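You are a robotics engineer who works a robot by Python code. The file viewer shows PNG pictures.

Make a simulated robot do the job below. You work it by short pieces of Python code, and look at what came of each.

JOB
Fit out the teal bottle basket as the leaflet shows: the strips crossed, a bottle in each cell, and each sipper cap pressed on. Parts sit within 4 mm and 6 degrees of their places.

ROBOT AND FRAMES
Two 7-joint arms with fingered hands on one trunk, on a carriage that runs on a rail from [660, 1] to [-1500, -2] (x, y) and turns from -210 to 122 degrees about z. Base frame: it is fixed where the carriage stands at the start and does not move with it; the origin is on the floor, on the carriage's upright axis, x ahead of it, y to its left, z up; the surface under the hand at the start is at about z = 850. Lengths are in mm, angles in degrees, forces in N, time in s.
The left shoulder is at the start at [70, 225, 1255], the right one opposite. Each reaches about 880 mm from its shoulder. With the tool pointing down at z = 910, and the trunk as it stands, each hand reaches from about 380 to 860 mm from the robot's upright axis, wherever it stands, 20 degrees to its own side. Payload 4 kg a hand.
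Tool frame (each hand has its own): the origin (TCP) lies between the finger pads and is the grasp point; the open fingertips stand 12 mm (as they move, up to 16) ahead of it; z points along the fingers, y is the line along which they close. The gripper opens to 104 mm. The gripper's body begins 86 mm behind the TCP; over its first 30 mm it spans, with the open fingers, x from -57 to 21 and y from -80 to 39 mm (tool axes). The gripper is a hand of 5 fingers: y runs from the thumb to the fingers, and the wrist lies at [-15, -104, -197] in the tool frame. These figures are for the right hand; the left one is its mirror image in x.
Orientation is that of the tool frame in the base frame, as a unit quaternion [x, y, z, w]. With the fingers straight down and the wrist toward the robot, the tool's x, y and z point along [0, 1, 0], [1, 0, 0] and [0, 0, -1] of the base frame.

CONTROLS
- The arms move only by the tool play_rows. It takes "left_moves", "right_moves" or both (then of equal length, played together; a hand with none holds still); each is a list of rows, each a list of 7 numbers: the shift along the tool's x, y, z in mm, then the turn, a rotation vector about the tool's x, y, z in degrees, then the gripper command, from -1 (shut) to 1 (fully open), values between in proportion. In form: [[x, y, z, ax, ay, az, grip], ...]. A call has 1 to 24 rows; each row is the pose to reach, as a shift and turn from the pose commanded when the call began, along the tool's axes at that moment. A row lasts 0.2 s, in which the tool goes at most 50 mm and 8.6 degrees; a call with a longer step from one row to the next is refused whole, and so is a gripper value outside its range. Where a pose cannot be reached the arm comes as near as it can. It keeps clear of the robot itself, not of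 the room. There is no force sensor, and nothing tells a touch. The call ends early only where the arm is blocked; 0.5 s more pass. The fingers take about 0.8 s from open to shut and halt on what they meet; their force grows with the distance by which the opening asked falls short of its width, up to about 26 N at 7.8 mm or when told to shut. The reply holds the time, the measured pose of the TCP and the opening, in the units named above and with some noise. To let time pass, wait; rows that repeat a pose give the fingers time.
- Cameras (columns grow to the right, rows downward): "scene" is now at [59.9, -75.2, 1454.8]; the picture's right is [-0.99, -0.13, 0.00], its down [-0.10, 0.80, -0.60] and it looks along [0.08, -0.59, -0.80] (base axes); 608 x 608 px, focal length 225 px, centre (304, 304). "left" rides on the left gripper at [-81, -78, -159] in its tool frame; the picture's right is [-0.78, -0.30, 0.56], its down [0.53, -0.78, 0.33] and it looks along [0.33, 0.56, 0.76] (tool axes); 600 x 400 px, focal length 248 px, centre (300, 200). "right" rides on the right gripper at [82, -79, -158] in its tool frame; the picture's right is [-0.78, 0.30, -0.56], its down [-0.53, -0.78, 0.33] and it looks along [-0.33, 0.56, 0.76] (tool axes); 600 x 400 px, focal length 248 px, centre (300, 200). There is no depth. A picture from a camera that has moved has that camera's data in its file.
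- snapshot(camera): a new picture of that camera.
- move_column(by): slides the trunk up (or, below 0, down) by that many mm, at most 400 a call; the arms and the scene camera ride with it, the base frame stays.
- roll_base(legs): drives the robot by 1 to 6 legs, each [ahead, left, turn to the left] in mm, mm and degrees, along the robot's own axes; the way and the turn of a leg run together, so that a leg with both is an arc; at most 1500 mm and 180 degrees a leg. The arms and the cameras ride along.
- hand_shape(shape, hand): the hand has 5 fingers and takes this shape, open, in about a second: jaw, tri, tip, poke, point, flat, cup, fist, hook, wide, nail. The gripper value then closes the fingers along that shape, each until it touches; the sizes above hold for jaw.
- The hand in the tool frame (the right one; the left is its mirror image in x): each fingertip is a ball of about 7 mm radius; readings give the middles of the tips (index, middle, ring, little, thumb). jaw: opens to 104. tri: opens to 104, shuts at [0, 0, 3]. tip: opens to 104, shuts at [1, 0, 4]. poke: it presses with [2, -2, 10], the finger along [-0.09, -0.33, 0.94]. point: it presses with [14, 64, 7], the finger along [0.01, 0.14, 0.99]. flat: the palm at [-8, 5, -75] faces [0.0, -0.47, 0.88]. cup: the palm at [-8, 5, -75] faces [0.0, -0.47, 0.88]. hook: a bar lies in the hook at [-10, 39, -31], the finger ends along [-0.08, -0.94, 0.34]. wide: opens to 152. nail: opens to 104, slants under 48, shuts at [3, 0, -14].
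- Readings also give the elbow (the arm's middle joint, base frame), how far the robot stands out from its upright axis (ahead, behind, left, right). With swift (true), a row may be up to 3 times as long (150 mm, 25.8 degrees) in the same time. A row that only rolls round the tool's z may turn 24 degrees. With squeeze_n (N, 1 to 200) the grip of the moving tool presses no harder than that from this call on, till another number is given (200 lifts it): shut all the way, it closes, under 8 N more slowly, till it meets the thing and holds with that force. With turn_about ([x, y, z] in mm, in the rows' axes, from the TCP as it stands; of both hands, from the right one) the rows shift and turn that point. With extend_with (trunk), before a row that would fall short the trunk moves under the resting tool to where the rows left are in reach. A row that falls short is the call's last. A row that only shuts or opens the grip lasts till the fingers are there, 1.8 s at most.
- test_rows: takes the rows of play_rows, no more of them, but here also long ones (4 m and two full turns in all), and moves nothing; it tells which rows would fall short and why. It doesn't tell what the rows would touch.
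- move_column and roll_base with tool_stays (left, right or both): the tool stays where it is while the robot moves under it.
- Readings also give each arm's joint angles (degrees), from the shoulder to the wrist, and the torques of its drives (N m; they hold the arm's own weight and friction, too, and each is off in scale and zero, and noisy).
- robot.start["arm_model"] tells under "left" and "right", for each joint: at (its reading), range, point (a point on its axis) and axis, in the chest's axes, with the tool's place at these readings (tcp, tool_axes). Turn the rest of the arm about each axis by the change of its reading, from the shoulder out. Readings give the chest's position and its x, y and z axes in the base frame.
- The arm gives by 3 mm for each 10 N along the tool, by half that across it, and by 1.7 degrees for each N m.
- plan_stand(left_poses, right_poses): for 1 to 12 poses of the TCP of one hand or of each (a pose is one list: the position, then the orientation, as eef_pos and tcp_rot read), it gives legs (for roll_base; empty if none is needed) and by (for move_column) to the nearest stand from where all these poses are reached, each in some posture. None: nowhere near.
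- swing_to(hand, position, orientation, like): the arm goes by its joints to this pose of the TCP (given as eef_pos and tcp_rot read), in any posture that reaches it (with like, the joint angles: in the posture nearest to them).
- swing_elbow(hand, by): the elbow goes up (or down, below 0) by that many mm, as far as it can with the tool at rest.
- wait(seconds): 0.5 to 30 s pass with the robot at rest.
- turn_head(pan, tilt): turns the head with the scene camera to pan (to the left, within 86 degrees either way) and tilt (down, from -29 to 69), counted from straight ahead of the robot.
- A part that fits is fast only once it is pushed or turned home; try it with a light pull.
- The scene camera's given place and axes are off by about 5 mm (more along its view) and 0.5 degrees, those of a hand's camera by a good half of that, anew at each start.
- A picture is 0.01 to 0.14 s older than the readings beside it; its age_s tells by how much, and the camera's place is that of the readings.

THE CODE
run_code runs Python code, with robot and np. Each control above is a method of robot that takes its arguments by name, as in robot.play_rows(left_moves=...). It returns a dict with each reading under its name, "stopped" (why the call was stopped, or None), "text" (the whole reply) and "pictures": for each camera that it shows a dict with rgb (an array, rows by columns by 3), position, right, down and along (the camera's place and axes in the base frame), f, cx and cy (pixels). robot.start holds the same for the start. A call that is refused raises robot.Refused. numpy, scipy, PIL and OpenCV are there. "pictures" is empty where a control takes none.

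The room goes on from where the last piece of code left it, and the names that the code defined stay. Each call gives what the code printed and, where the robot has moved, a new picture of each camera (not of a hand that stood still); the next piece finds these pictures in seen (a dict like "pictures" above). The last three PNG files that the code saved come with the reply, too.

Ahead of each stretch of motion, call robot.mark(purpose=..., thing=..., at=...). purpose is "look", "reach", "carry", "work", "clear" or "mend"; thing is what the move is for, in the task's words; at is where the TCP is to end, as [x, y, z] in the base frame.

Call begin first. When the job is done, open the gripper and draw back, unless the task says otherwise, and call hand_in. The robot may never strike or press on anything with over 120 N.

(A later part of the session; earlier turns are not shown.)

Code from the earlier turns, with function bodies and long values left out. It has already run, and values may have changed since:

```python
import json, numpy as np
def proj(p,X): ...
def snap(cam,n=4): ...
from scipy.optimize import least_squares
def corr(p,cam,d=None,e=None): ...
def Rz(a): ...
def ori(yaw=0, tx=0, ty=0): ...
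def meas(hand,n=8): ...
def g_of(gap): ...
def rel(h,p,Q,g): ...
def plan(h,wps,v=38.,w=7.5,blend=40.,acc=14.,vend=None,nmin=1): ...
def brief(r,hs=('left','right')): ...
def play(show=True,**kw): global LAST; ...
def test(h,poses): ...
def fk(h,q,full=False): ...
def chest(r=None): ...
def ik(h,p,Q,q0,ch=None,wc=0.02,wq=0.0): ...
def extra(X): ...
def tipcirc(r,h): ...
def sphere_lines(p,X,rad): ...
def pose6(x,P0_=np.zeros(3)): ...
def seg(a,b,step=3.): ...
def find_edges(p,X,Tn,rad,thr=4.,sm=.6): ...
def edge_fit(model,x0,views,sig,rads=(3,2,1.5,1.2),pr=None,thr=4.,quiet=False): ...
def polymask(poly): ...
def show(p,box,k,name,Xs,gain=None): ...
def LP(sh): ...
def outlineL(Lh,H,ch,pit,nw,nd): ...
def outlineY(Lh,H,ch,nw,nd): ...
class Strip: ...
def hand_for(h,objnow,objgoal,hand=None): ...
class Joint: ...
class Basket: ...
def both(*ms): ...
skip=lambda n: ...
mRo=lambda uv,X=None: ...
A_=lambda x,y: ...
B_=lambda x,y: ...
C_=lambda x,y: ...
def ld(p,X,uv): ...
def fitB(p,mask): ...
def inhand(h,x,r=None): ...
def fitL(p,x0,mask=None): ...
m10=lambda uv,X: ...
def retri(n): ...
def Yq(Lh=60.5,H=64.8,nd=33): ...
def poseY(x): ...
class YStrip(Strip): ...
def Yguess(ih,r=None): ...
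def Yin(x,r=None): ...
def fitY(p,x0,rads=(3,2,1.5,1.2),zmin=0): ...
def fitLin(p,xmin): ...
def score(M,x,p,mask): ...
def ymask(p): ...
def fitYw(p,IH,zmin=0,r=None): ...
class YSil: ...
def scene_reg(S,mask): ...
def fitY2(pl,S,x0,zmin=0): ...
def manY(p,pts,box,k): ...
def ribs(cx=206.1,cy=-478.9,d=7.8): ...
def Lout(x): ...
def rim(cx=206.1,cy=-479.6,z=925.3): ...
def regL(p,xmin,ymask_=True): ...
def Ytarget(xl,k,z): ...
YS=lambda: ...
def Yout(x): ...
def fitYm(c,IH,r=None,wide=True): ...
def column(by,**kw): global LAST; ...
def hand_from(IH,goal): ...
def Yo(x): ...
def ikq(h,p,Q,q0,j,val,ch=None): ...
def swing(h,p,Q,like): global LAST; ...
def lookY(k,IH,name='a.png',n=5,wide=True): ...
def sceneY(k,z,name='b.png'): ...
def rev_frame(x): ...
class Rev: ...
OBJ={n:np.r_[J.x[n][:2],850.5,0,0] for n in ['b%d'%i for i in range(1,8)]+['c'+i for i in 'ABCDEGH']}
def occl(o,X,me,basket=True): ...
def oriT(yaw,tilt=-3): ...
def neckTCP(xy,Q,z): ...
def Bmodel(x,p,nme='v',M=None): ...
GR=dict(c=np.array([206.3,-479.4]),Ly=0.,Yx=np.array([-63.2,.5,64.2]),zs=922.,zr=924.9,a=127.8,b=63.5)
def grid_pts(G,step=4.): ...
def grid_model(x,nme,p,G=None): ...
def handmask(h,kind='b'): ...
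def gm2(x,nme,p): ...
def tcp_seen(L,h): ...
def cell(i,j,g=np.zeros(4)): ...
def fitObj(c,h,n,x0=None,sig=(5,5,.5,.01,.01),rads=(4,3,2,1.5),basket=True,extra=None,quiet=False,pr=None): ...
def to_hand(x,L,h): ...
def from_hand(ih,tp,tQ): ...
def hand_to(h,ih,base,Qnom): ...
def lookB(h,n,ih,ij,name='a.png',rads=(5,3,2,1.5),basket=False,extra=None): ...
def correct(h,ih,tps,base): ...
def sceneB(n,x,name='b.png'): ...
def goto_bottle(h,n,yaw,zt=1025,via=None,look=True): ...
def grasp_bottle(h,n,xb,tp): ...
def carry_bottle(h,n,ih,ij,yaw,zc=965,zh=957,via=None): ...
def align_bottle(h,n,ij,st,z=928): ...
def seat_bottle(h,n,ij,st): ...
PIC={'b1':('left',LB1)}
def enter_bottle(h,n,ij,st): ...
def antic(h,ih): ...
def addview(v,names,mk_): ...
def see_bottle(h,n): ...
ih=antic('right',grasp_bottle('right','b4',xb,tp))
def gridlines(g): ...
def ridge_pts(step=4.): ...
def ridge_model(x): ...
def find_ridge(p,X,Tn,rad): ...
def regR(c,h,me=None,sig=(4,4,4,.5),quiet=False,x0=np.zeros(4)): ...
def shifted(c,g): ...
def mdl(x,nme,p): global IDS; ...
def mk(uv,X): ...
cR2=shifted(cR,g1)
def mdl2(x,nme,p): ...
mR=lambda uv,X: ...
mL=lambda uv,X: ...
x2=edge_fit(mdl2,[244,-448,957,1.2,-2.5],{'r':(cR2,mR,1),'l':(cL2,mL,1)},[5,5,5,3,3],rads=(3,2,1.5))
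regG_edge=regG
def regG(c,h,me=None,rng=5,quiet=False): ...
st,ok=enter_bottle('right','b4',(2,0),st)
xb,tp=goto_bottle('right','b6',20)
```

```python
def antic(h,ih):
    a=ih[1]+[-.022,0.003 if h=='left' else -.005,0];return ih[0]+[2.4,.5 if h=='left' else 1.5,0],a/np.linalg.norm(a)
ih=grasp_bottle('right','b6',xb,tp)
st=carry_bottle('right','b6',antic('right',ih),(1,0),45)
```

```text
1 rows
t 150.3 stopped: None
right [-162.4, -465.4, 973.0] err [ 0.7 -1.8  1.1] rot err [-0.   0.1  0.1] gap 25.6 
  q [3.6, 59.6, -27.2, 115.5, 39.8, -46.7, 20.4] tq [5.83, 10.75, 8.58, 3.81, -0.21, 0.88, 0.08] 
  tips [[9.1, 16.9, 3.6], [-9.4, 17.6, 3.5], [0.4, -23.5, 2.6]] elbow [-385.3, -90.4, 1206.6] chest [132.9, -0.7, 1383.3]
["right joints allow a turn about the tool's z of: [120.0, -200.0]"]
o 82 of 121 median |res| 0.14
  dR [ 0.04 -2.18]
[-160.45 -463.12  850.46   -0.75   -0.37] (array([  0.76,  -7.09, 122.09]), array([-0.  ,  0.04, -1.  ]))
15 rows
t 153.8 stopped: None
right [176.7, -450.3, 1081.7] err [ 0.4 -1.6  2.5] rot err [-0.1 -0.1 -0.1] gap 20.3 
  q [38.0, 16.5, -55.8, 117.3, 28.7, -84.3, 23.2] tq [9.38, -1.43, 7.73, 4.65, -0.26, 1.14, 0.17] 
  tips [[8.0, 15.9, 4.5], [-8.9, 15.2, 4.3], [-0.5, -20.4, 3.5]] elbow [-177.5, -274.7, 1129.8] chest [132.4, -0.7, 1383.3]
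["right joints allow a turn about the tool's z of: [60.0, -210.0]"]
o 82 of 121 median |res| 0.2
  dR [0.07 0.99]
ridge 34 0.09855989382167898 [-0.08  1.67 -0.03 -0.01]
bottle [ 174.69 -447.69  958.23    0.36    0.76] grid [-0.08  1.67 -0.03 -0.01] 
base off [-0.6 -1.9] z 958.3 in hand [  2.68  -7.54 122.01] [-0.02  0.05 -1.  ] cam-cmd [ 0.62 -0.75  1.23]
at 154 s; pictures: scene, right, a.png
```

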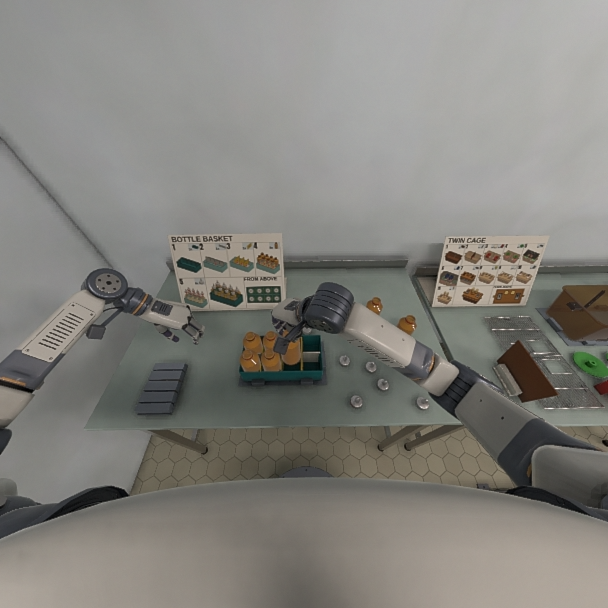

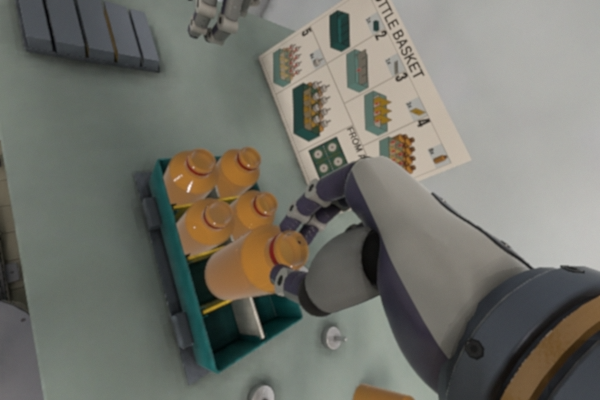

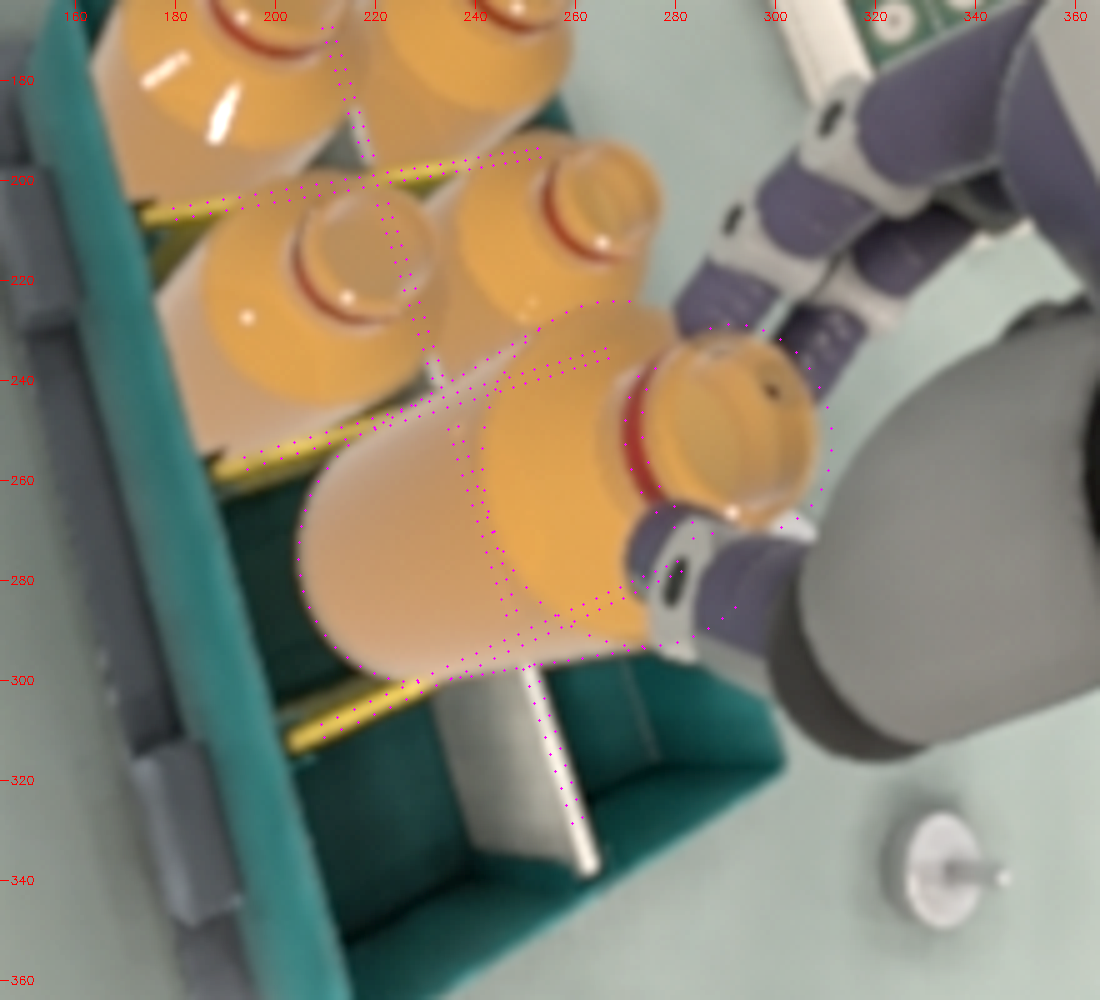

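```python
def finish_bottle(h,n,ij,st):
    st=align_bottle(h,n,ij,st)
    if np.abs(st[0][:2]-cell(*ij,st[1])).max()>2.6: print('still off');return st
    st,ok=enter_bottle(h,n,ij,st)
    if ok: seat_bottle(h,n,ij,st)
    return st
st=finish_bottle('right','b6',(1,0),st)
```

```text
3 rows
t 154.8 stopped: None
right [175.8, -447.8, 1050.5] err [ 0.5 -1.7  1.5] rot err [-0.3  0.  -0.1] gap 20.3 
  q [34.5, 18.0, -57.4, 116.0, 25.7, -79.1, 22.5] tq [9.01, -1.28, 7.17, 5.03, -0.37, 0.83, 0.15] 
  tips [[8.0, 15.9, 4.5], [-8.9, 15.2, 4.3], [-0.5, -20.4, 3.5]] elbow [-189.0, -258.2, 1117.8] chest [132.8, -0.9, 1383.3]
["right joints allow a turn about the tool's z of: [70.0, -210.0]"]
o 83 of 123 median |res| 0.25
  dR [-0.05  0.57]
ridge 30 0.1163314161567052 [-1.15  1.56  0.5   0.08]
bottle [ 173.64 -447.17  927.86   -0.49    0.6 ] grid [-1.15  1.56  0.5   0.08] 
base off [-0.6 -1.2] z 927.4 in hand [  2.11  -7.41 122.01] [-0.01  0.05 -1.  ] cam-cmd [-0.08 -1.57  1.09]
3 rows
t 155.7 stopped: None
right [175.4, -447.1, 1037.1] err [ 0.8 -1.2  1.4] rot err [-0.2  0.3  0. ] gap 20.3 
  q [33.2, 18.6, -57.5, 115.0, 25.4, -76.8, 22.1] tq [9.16, -1.25, 7.02, 4.92, -0.33, 1.09, 0.04] 
  tips [[8.0, 15.9, 4.5], [-8.9, 15.2, 4.3], [-0.5, -20.4, 3.5]] elbow [-190.5, -257.4, 1116.1] chest [132.8, -0.8, 1383.3]
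["right joints allow a turn about the tool's z of: [70.0, -210.0]"]
o 57 of 121 median |res| 0.2
  dR [-0.05  0.53]
ridge 19 0.12641655560831833 [ 0.14  2.32 -0.64  0.12]
bottle [ 174.92 -446.04  914.22   -0.6     0.12] grid [ 0.14  2.32 -0.64  0.12] 
base off [-0.6 -0.8] z 914.9 in hand [  0.98  -6.69 122.05] [-0.    0.04 -1.  ] cam-cmd [ 1.   -0.49  0.8 ]
entered True 1.4462729260701508
6 rows
t 157.2 stopped: None
right [175.9, -446.6, 980.1] err [ 1.  -1.2  3.3] rot err [-0.2 -0.4 -0.1] gap 20.7 
  q [28.6, 19.4, -59.6, 109.2, 21.7, -67.5, 20.5] tq [7.83, -1.06, 5.67, 4.65, -0.23, 0.37, 0.09] 
  tips [[8.0, 15.9, 4.5], [-8.9, 15.2, 4.3], [-0.5, -20.4, 3.5]] elbow [-190.8, -231.6, 1103.0] chest [132.7, -0.4, 1383.4]
["right joints allow a turn about the tool's z of: [70.0, -200.0]"]
ridge 11 0.15064611466472583 [-0.05  1.88 -0.24 -0.02]
o 40 of 121 median |res| 0.26
  dR [0.15 0.51]
stands off [ 1.37 -0.37]
at 159 s; pictures: scene, right, b.png, a.png, c.png
```

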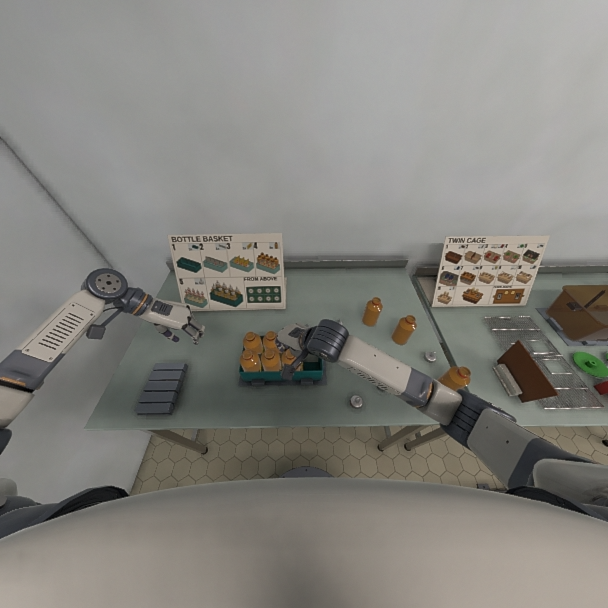

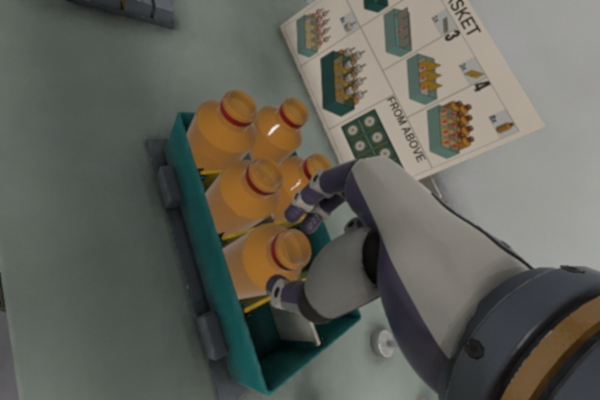

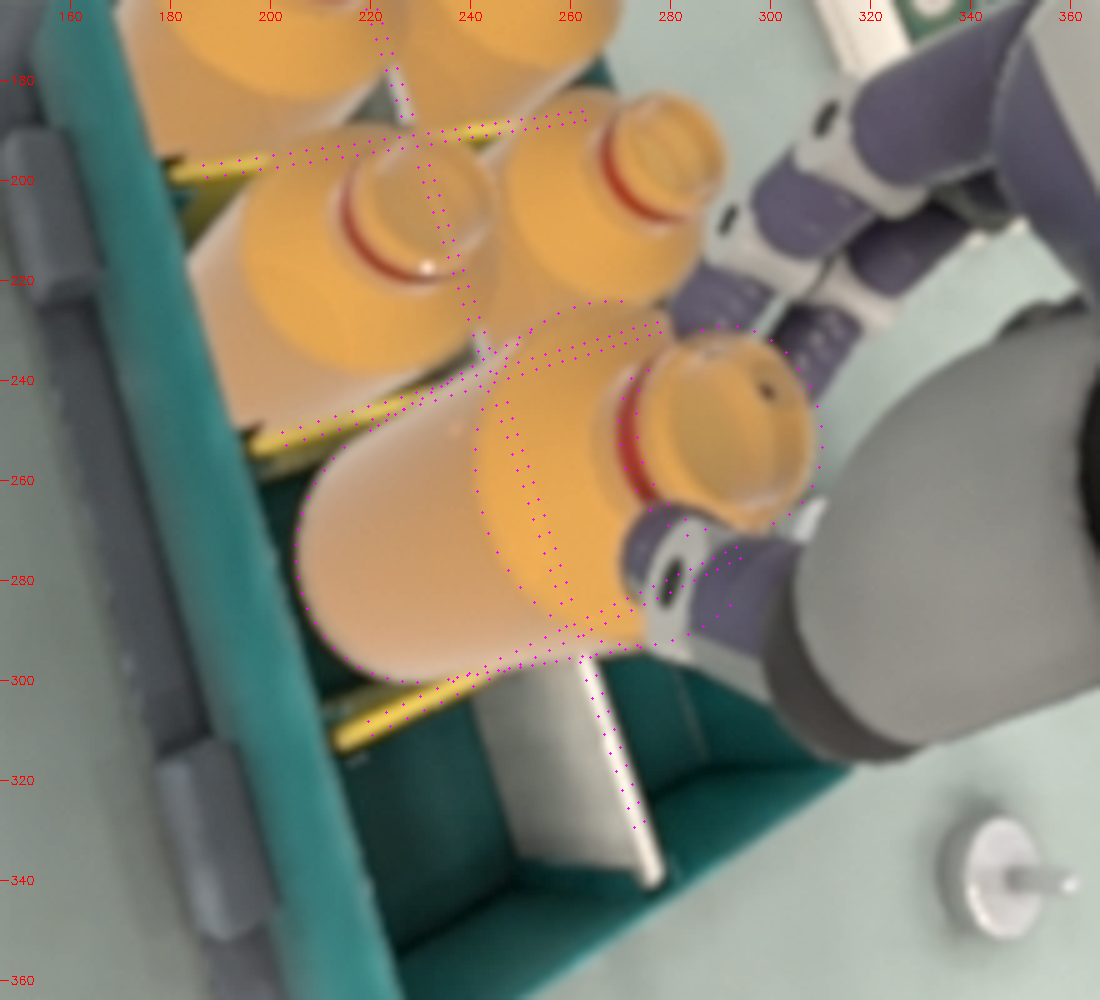

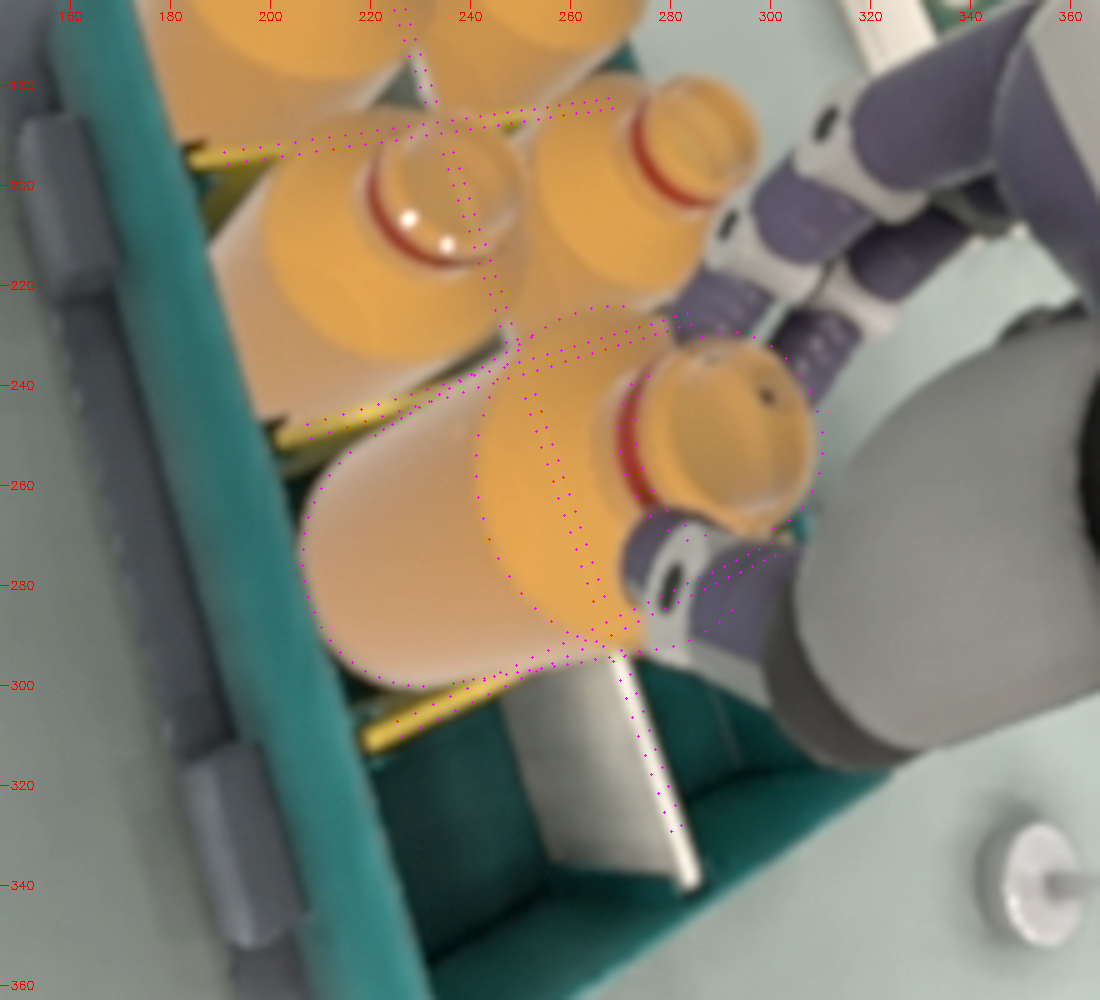

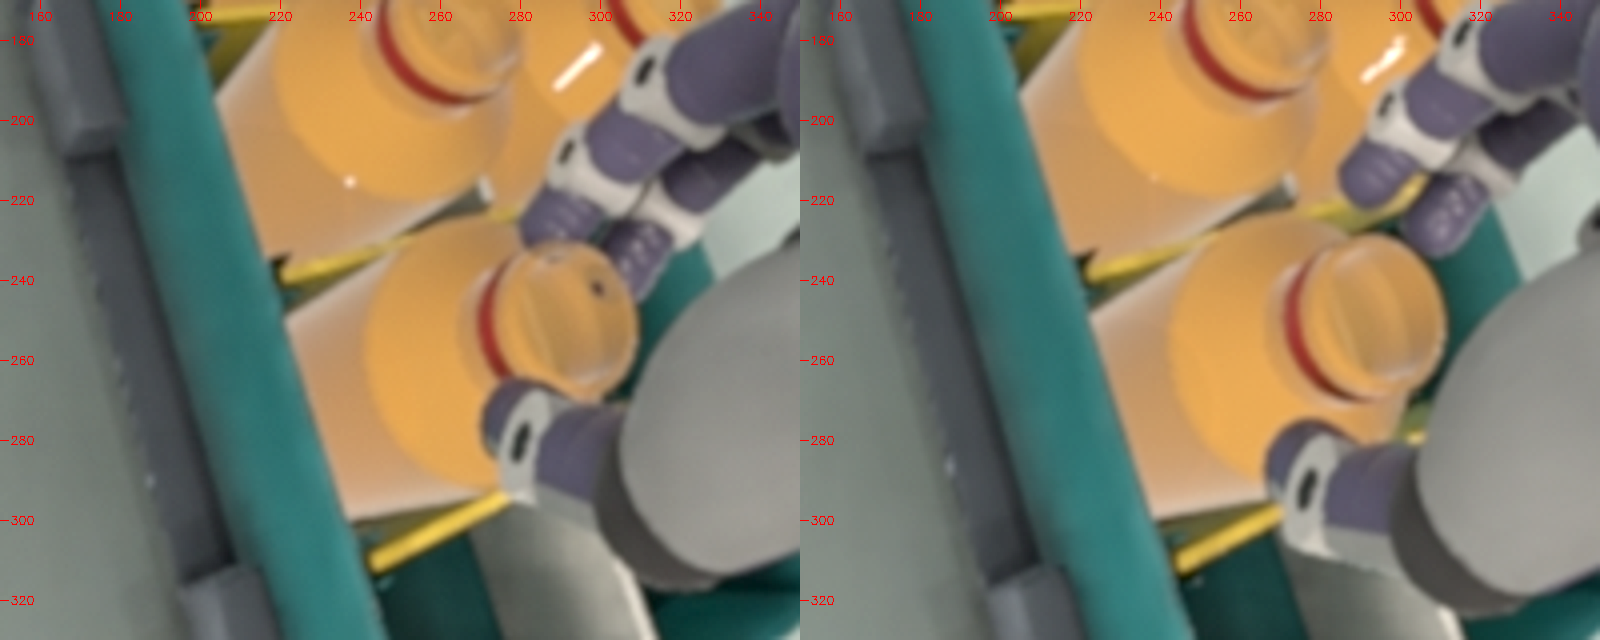

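```python
RIM=np.array([61.5,-63.,-127.,127.])  # near inner, far outer, -x outer, +x outer
def rim_pts(RIM,step=5.):
    z=924.9;X=[];T=[]
    for a,b in(([-120,RIM[0],z],[120,RIM[0],z]),([-120,RIM[1],z],[120,RIM[1],z]),([RIM[2],-56,z],[RIM[2],56,z]),([RIM[3],-56,z],[RIM[3],56,z])):
        x,t=seg(a,b,step);X.append(x);T.append(t)
    return np.vstack(X)+np.r_[GR['c'],0],np.vstack(T)
sv={k:OBJ[k].copy() for k in OBJ};OBJ['b6']=np.array([-160.9,-463.1,850.5,0,0]);OBJ['b4']=x2.copy()
RIM=edge_fit(lambda x,n,p:rim_pts(x),RIM,{'r':(cR2,lambda uv,X:handmask('right')(uv,X)&occl(cR2['position'],X,None,False),1)},[3,3,3,3],rads=(2.5,1.5));print(RIM)
OBJ.update(sv)
show(cR2,(150,180,350,400),5,'a.png',[rim_pts(RIM)[0]],1.6)
def regR(c,h,me=None,sig=(4,4,1.5,.5),quiet=False,x0=np.array([0,1.5,-.5,0])):
    hm=handmask(h);x=np.array(x0,float);Xr0,Tr=rim_pts(RIM);o=np.r_[GR['c'],0]
    rim=lambda x:o+x[:3]+Rz(x[3]).apply(Xr0-o)
    for rad in(3.5,2,1.5):
        X,T=ridge_model(x);q,n,ok=find_ridge(c,X,T,rad);ok&=hm(proj(c,X),X)&occl(c['position'],X,me,False)
        X=rim(x);q2,n2,ok2=find_edges(c,X,Tr,rad);ok2&=hm(proj(c,X),X)&occl(c['position'],X,me,False)
        so=least_squares(lambda x:np.r_[((proj(c,ridge_model(x)[0])-q)*n).sum(1)[ok]/.4,((proj(c,rim(x))-q2)*n2).sum(1)[ok2]/.55,(x-x0)/np.array(sig)],x,loss='cauchy',f_scale=1.5);x=so.x
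    if not quiet: print('ridge',ok.sum(),np.median(abs(so.fun[:ok.sum()])).round(2)*.4 if ok.sum() else None,'rim',ok2.sum(),np.median(abs(so.fun[ok.sum():-4])).round(2)*.55,x)
    return x
for n in('b4','b6'):
    c=corr(PIC[n][1],'right');g=regR(c,'right')
show(shifted(c,g),(130,100,380,400),4,'b.png',[rim_pts(RIM)[0],ridge_model(np.zeros(4))[0]],1.6)
```

```text
r 68 of 140 median |res| 0.19
[  61.94  -63.68 -127.16  127.83]
ridge 22 0.11599999999999999 rim 57 0.36300000000000004 [-0.18  0.93 -1.5   0.13]
ridge 11 0.268 rim 71 0.24750000000000003 [ 0.27  1.84 -0.94  0.06]
at 159 s; pictures: a.png, b.png
```

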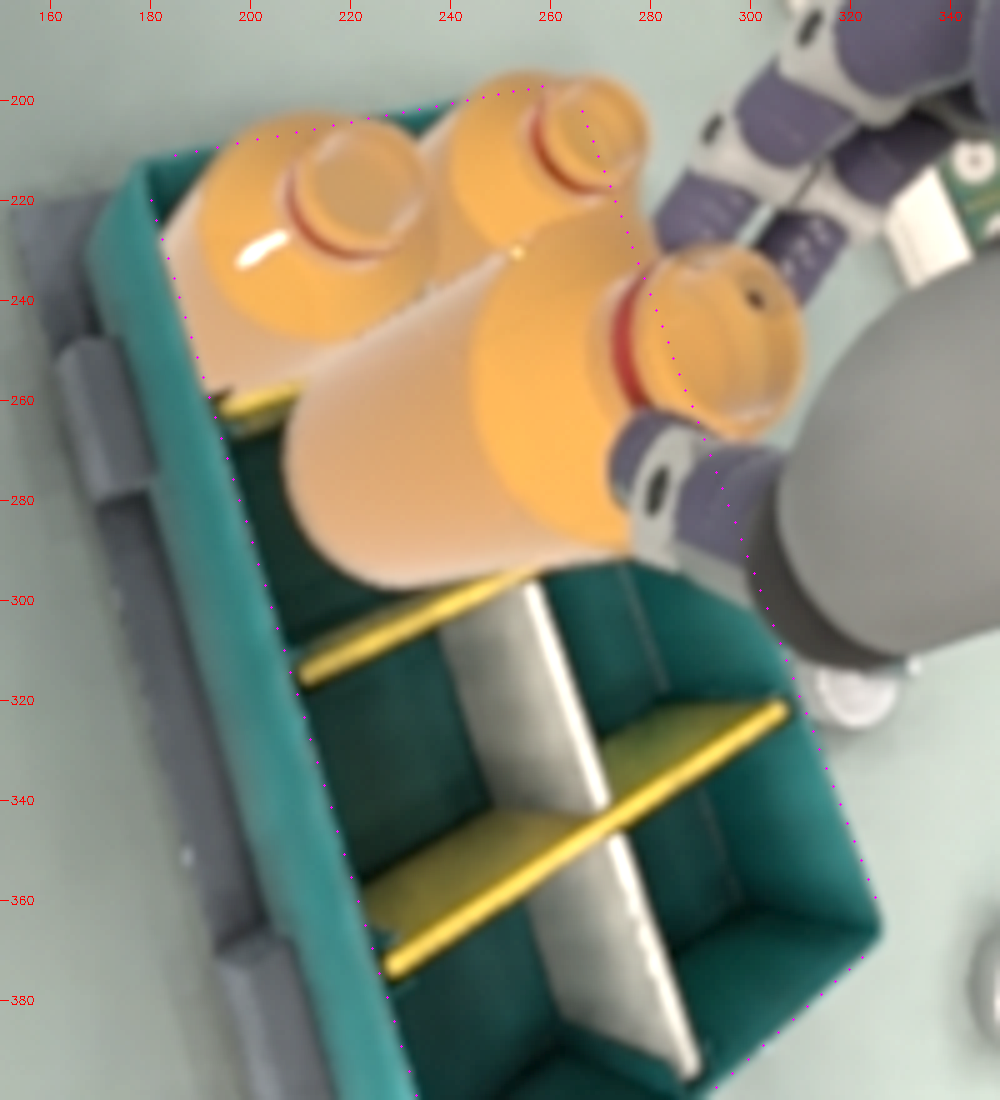

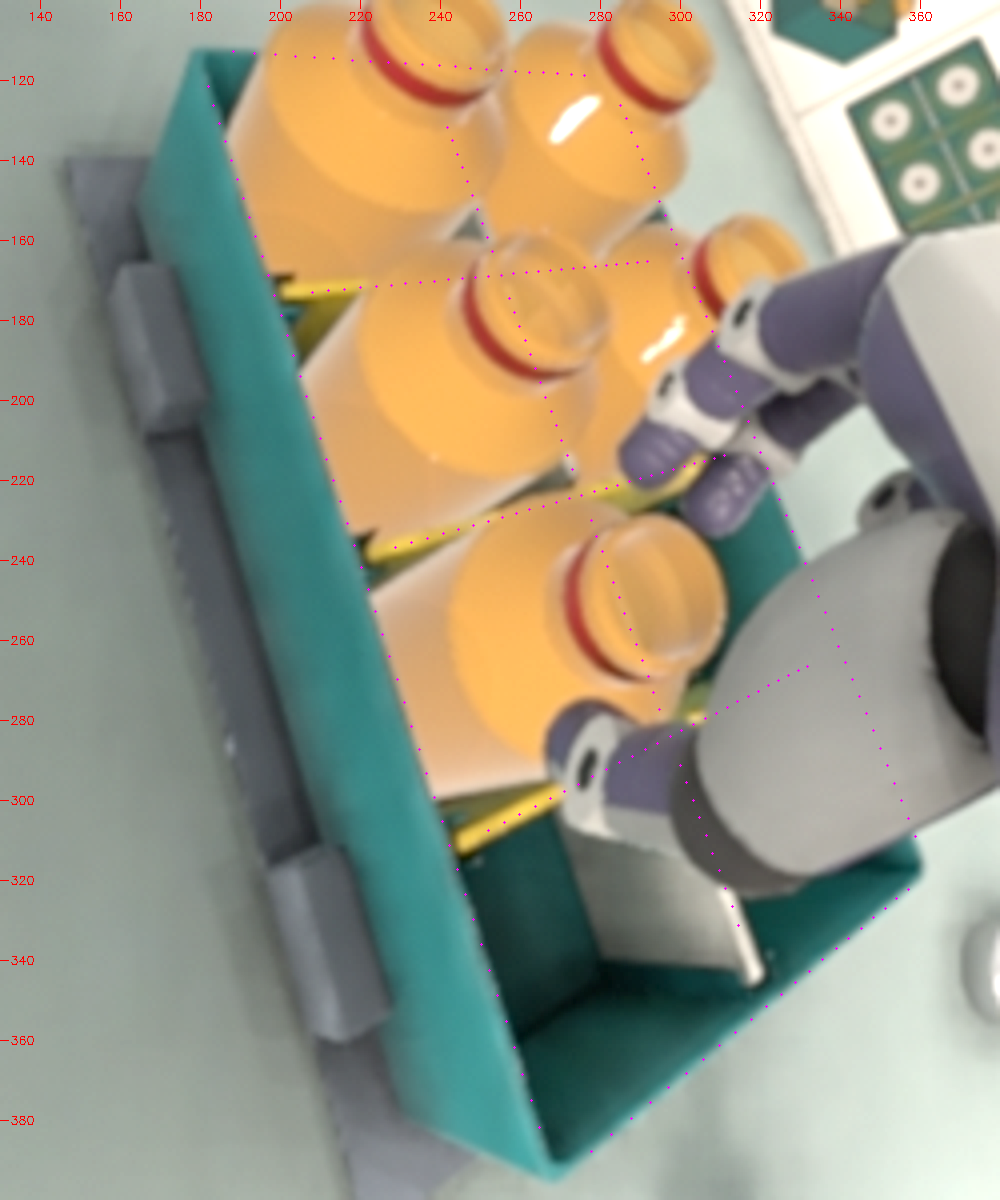

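```python
xb,tp=goto_bottle('right','b3',25)
```

```text
14 rows
t 162.0 stopped: None
right [-128.1, -651.9, 996.8] err [-0.9 -0.   0.9] rot err [-0.1  0.1 -0. ] gap 42.3 
  q [39.4, 37.6, -40.0, 79.3, 52.7, -53.8, -3.7] tq [11.97, 6.13, 8.81, 4.56, -0.04, 1.16, 0.17] 
  tips [[9.5, 27.8, 4.7], [-9.5, 28.5, 4.9], [0.4, -28.1, 3.0]] elbow [-297.7, -251.1, 1179.8] chest [132.8, -0.7, 1383.9]
["right joints allow a turn about the tool's z of: [150.0, -80.0]"]
o 97 of 112 median |res| 0.26
  dR [-0.24  0.07]
[-0.14  0.64 -0.   -0.    0.  ]
at 162 s; pictures: scene, right, a.png
```

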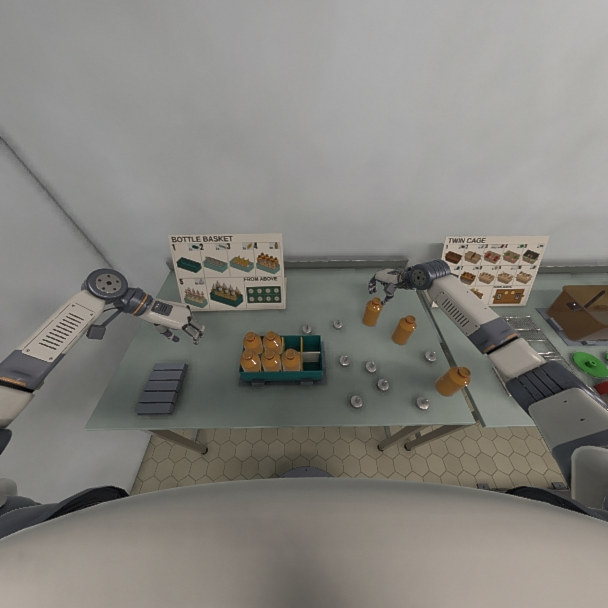

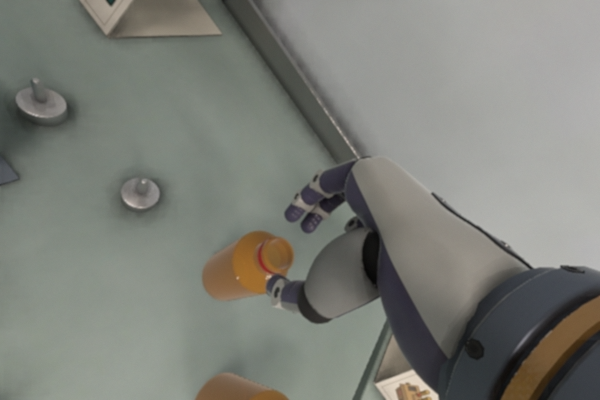

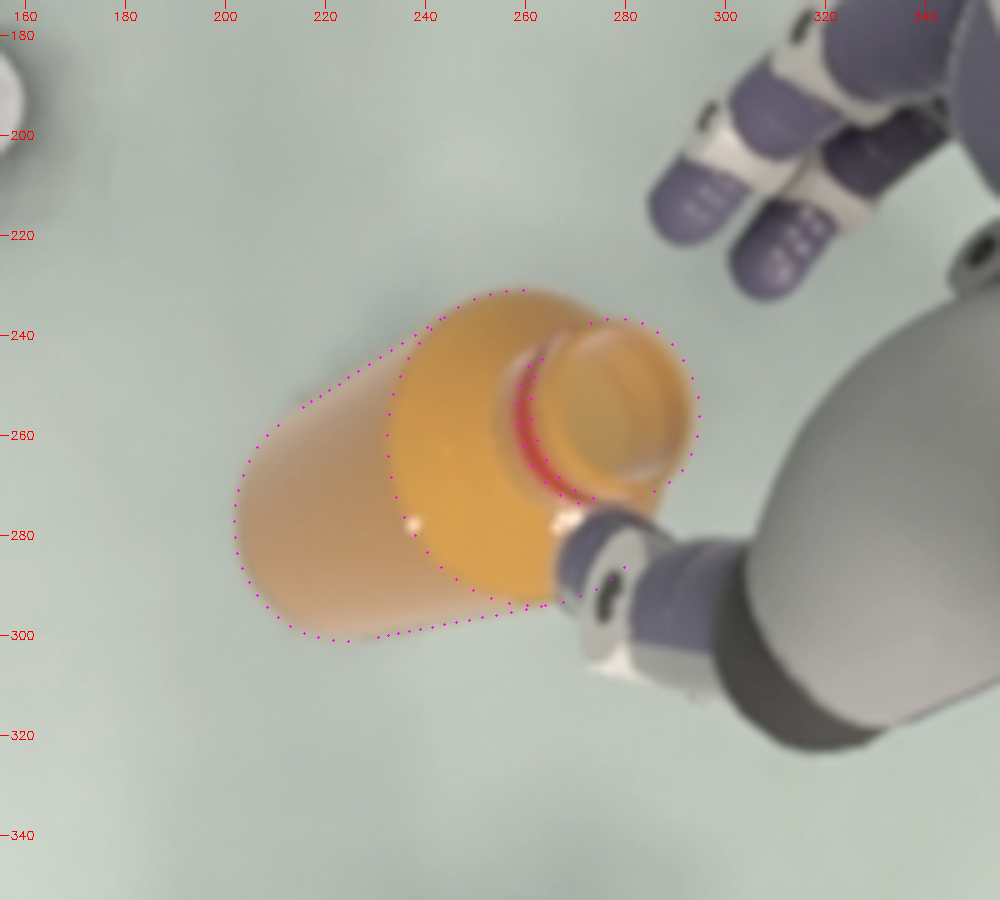

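```python
ih=grasp_bottle('right','b3',xb,tp)
st=carry_bottle('right','b3',antic('right',ih),(1,1),45)
```

```text
1 rows
t 164.2 stopped: None
right [-127.3, -652.5, 973.7] err [ 0.4 -0.5  1.8] rot err [-0.1  0.1 -0. ] gap 22.0 
  q [38.2, 36.4, -40.5, 76.4, 52.4, -50.9, -5.4] tq [11.86, 5.51, 8.55, 4.26, 0.05, 1.16, 0.03] 
  tips [[9.0, 15.8, 3.8], [-8.0, 17.4, 4.1], [-0.3, -20.8, 3.3]] elbow [-286.2, -250.8, 1174.6] chest [132.8, -0.8, 1383.8]
["right joints allow a turn about the tool's z of: [150.0, -70.0]"]
o 83 of 121 median |res| 0.13
  dR [0.16 0.62]
[-126.85 -652.23  850.45   -0.72   -0.38] (array([ -0.73,  -6.65, 122.22]), array([-0.  ,  0.04, -1.  ]))
15 rows
t 167.6 stopped: None
right [177.2, -511.1, 1079.0] err [-0.1 -0.4 -0.3] rot err [ 0.  -0.1 -0. ] gap 21.3 
  q [44.8, 16.1, -56.6, 105.6, 34.6, -77.3, 19.7] tq [10.71, -1.61, 8.41, 4.61, -0.26, 1.11, 0.04] 
  tips [[9.0, 15.8, 3.8], [-9.2, 17.0, 4.8], [0.1, -19.3, 2.8]] elbow [-174.6, -308.3, 1155.9] chest [130.5, -0.3, 1385.3]
["right joints allow a turn about the tool's z of: [70.0, -190.0]"]
o 85 of 123 median |res| 0.13
  dR [0.2  0.75]
ridge 54 0.132 rim 81 0.231 [ 1.48  2.38 -2.22  0.08]
bottle [ 176.05 -511.99  956.77   -0.62    1.13] grid [ 1.48  2.38 -2.22  0.08] 
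base off [-0.9 -3.4] z 959.0 in hand [ -1.11  -4.91 122.31] [-0.    0.04 -1.  ] cam-cmd [ 2.14  0.99 -0.21]
at 168 s; pictures: scene, right, a.png
```

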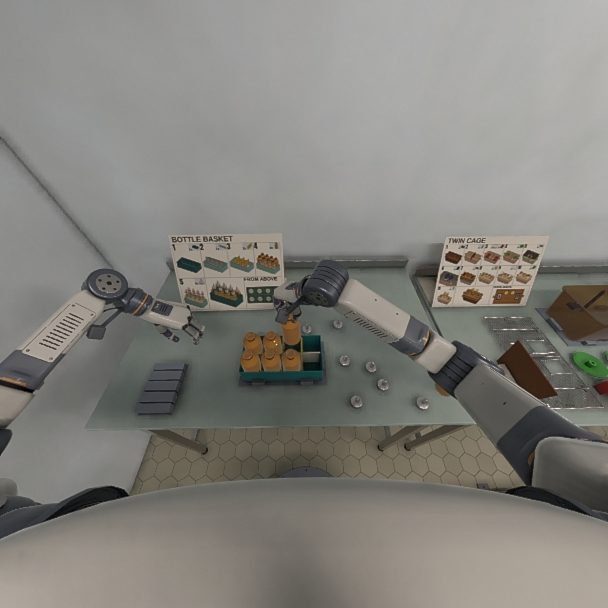

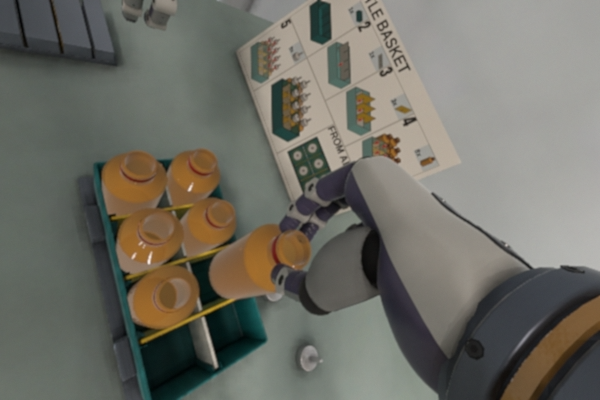

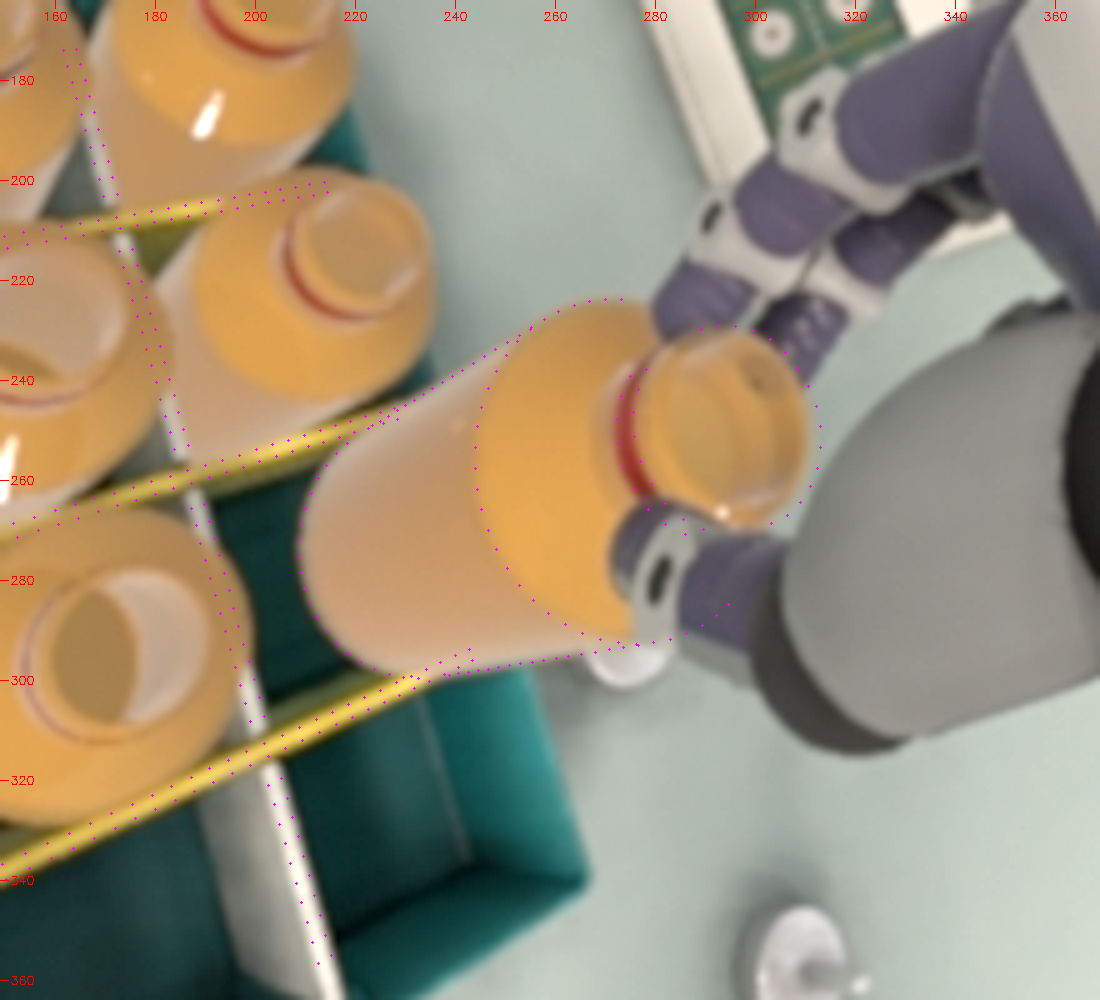

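```python
def lower(ih,d=1.7): return ih[0]-ih[1]*d,ih[1]
st=lookB('right','b3',lower(st[2]),(1,1),rads=(2,1.5,1.2))
st=finish_bottle('right','b3',(1,1),st)
```

```text
o 81 of 120 median |res| 0.17
  dR [0.44 0.86]
ridge 53 0.132 rim 81 0.2255 [ 1.48  2.37 -2.19  0.07]
bottle [ 176.06 -512.78  955.08   -0.47    1.11] grid [ 1.48  2.37 -2.19  0.07] 
base off [-0.9 -4.2] z 957.3 in hand [ -1.63  -4.4  124.03] [-0.    0.04 -1.  ] cam-cmd [ 2.14  0.99 -0.21]
3 rows
t 168.7 stopped: None
right [176.4, -507.9, 1050.6] err [ 0.6 -0.4  0.5] rot err [0.1 0.1 0. ] gap 21.3 
  q [41.7, 17.1, -57.3, 104.4, 33.3, -73.2, 18.9] tq [11.42, -1.58, 8.1, 4.27, -0.29, 1.09, 0.1] 
  tips [[9.0, 15.8, 3.8], [-9.2, 17.0, 4.8], [0.1, -19.3, 2.8]] elbow [-180.2, -295.7, 1144.5] chest [130.7, -0.3, 1385.4]
["right joints allow a turn about the tool's z of: [80.0, -190.0]"]
o 74 of 120 median |res| 0.16
  dR [0.49 0.86]
ridge 53 0.11599999999999999 rim 73 0.24200000000000002 [-0.16  1.08 -0.69  0.12]
bottle [ 175.19 -510.04  925.96   -0.1     0.38] grid [-0.16  1.08 -0.69  0.12] 
base off [-0.1 -0.1] z 926.7 in hand [ -1.85  -4.53 123.99] [-0.    0.04 -1.  ] cam-cmd [ 1.17 -0.2  -0.11]
3 rows
t 169.7 stopped: None
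right [175.2, -508.3, 1038.0] err [ 0.2 -0.7  0.5] rot err [-0.1 -0.   0. ] gap 21.3 
  q [40.5, 17.5, -57.5, 103.3, 32.8, -70.9, 18.3] tq [10.51, -1.77, 7.83, 4.91, -0.33, 0.99, 0.17] 
  tips [[9.0, 15.8, 3.8], [-9.2, 17.0, 4.8], [0.1, -19.3, 2.8]] elbow [-184.6, -290.4, 1139.4] chest [130.8, -0.3, 1385.4]
["right joints allow a turn about the tool's z of: [80.0, -190.0]"]
o 58 of 120 median |res| 0.2
  dR [0.3  1.25]
ridge 53 0.132 rim 69 0.231 [-0.37  1.89 -1.3   0.06]
bottle [ 176.64 -506.58  913.41    1.59   -1.03] grid [-0.37  1.89 -1.3   0.06] 
base off [1.6 2.5] z 914.7 in hand [  1.62  -5.79 123.9 ] [-0.03  0.05 -1.  ] cam-cmd [ 0.53 -0.16 -0.02]
entered False 0.5271431349110571
at 170 s; pictures: scene, right, b.png, a.png
```

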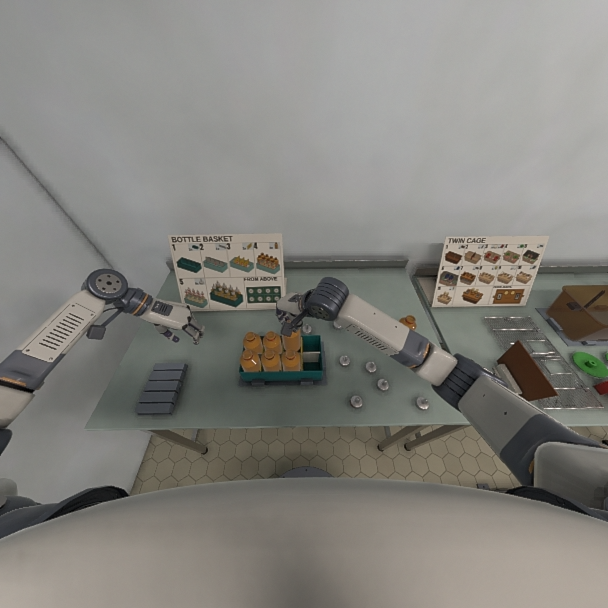

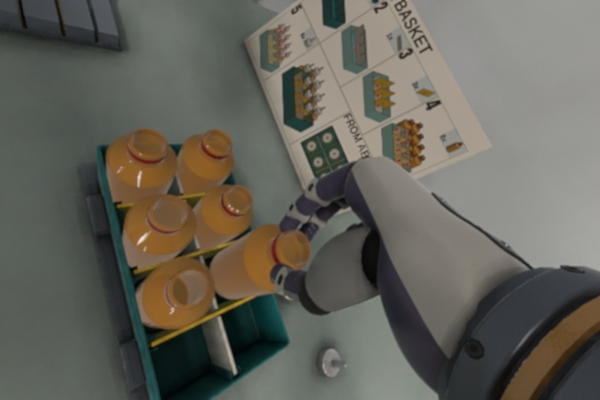

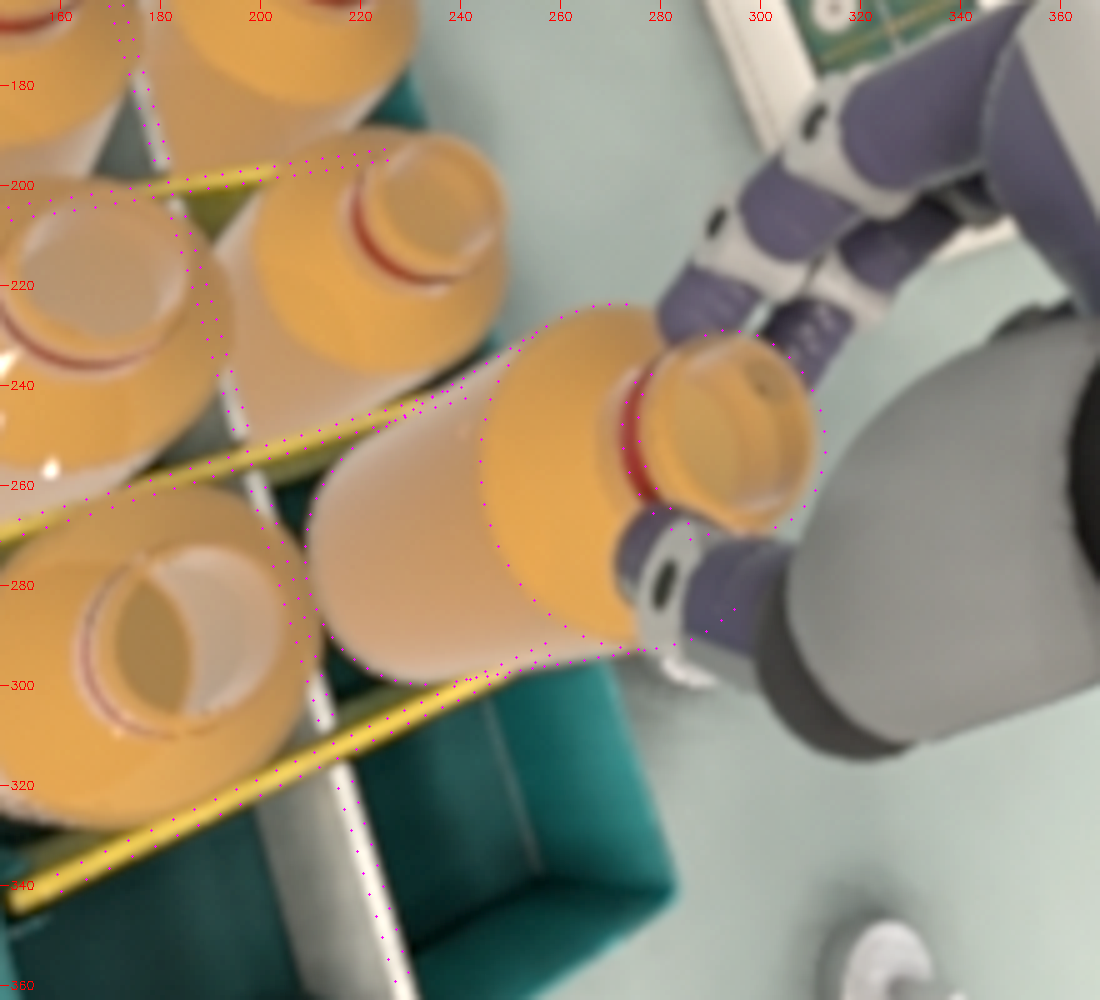

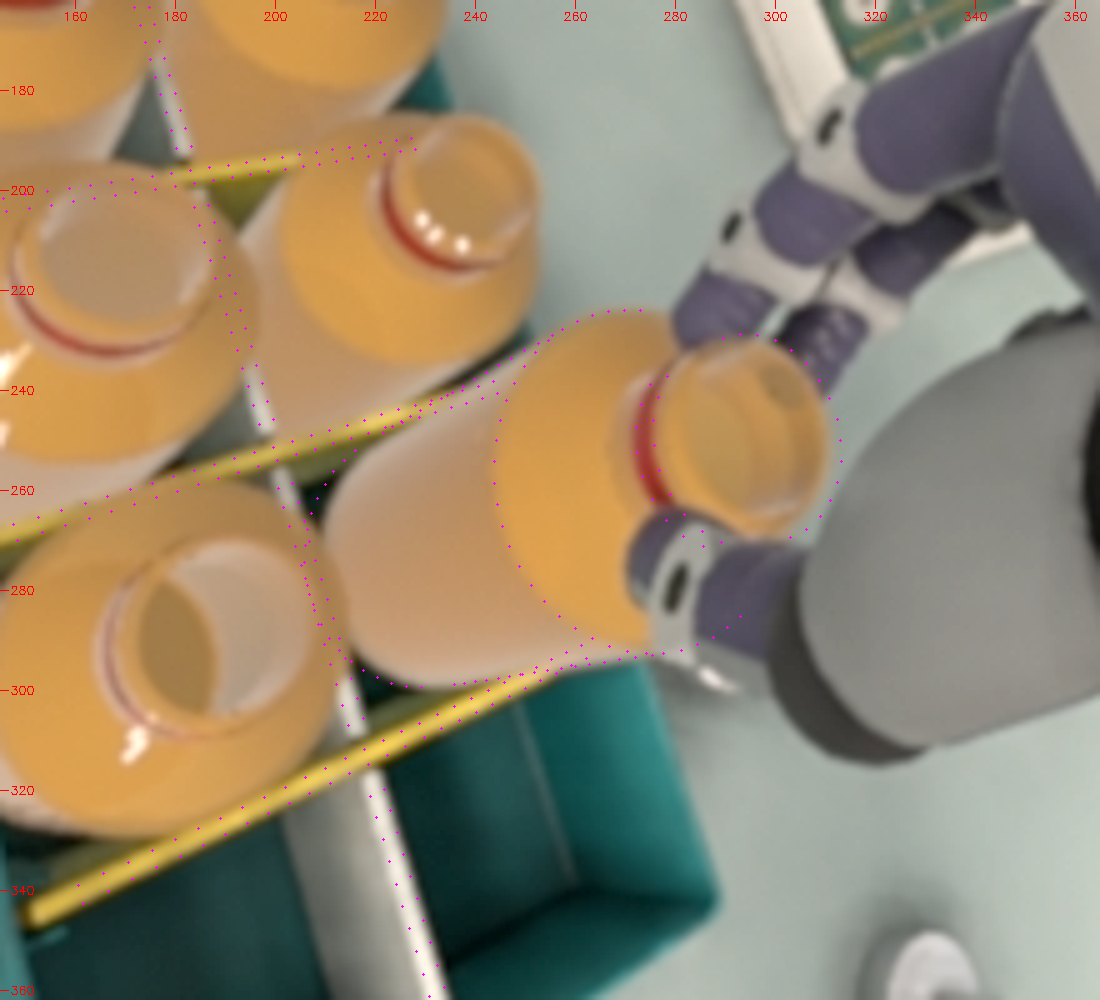

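```python
_hm=handmask
def handmask(h,kind='b'):
    P=np.array([(0,400),(0,255),(210,148),(255,150),(305,188),(324,205),(326,232),(300,245),(300,258),(325,262),(337,285),(330,312),(290,330),(220,320),(165,400)])
    if h=='right':
        P=np.c_[600-P[:,0],P[:,1]]
    return polymask(P)
ihb=(np.array([-1.85,-4.53,123.99]),np.array([0.,.04,-1.]));ihb=(ihb[0],ihb[1]/np.linalg.norm(ihb[1]))
st=lookB('right','b3',ihb,(1,1),rads=(1.5,1.2,1),extra=lambda uv,X:uv[:,0]<300)
if np.abs(st[0][:2]-cell(1,1,st[1])).max()<2: seat_bottle('right','b3',(1,1),(st[0]+[0,0,.5,0,0],*st[1:]))
```

```text
o 68 of 120 median |res| 0.24
  dR [0.24 0.57]
ridge 55 0.128 rim 69 0.25300000000000006 [-0.34  1.91 -1.19  0.05]
bottle [ 175.42 -509.55  913.44   -0.09   -0.25] grid [-0.34  1.91 -1.19  0.05] 
base off [ 0.3 -0.5] z 914.6 in hand [ -1.34  -4.55 123.93] [-0.    0.04 -1.  ] cam-cmd [ 0.53 -0.16 -0.02]
6 rows
t 171.4 stopped: None
right [175.2, -507.2, 979.2] err [0.3 0.2 0.9] rot err [-0.  -0.1  0. ] gap 20.7 
  q [36.7, 17.8, -60.3, 97.9, 29.7, -62.6, 17.1] tq [10.38, -2.41, 7.31, 4.78, -0.22, 0.93, 0.11] 
  tips [[9.0, 15.8, 3.8], [-8.5, 18.2, 3.9], [0.1, -19.3, 2.8]] elbow [-185.0, -269.6, 1127.5] chest [130.7, -0.3, 1385.2]
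["right joints allow a turn about the tool's z of: [80.0, -180.0]"]
ridge 38 0.248 rim 55 0.24200000000000002 [-1.59  2.12 -1.28  0.22]
o 33 of 120 median |res| 0.26
  dR [-0.03  0.19]
stands off [0.81 1.04]
at 173 s; pictures: scene, right, a.png, c.png
```

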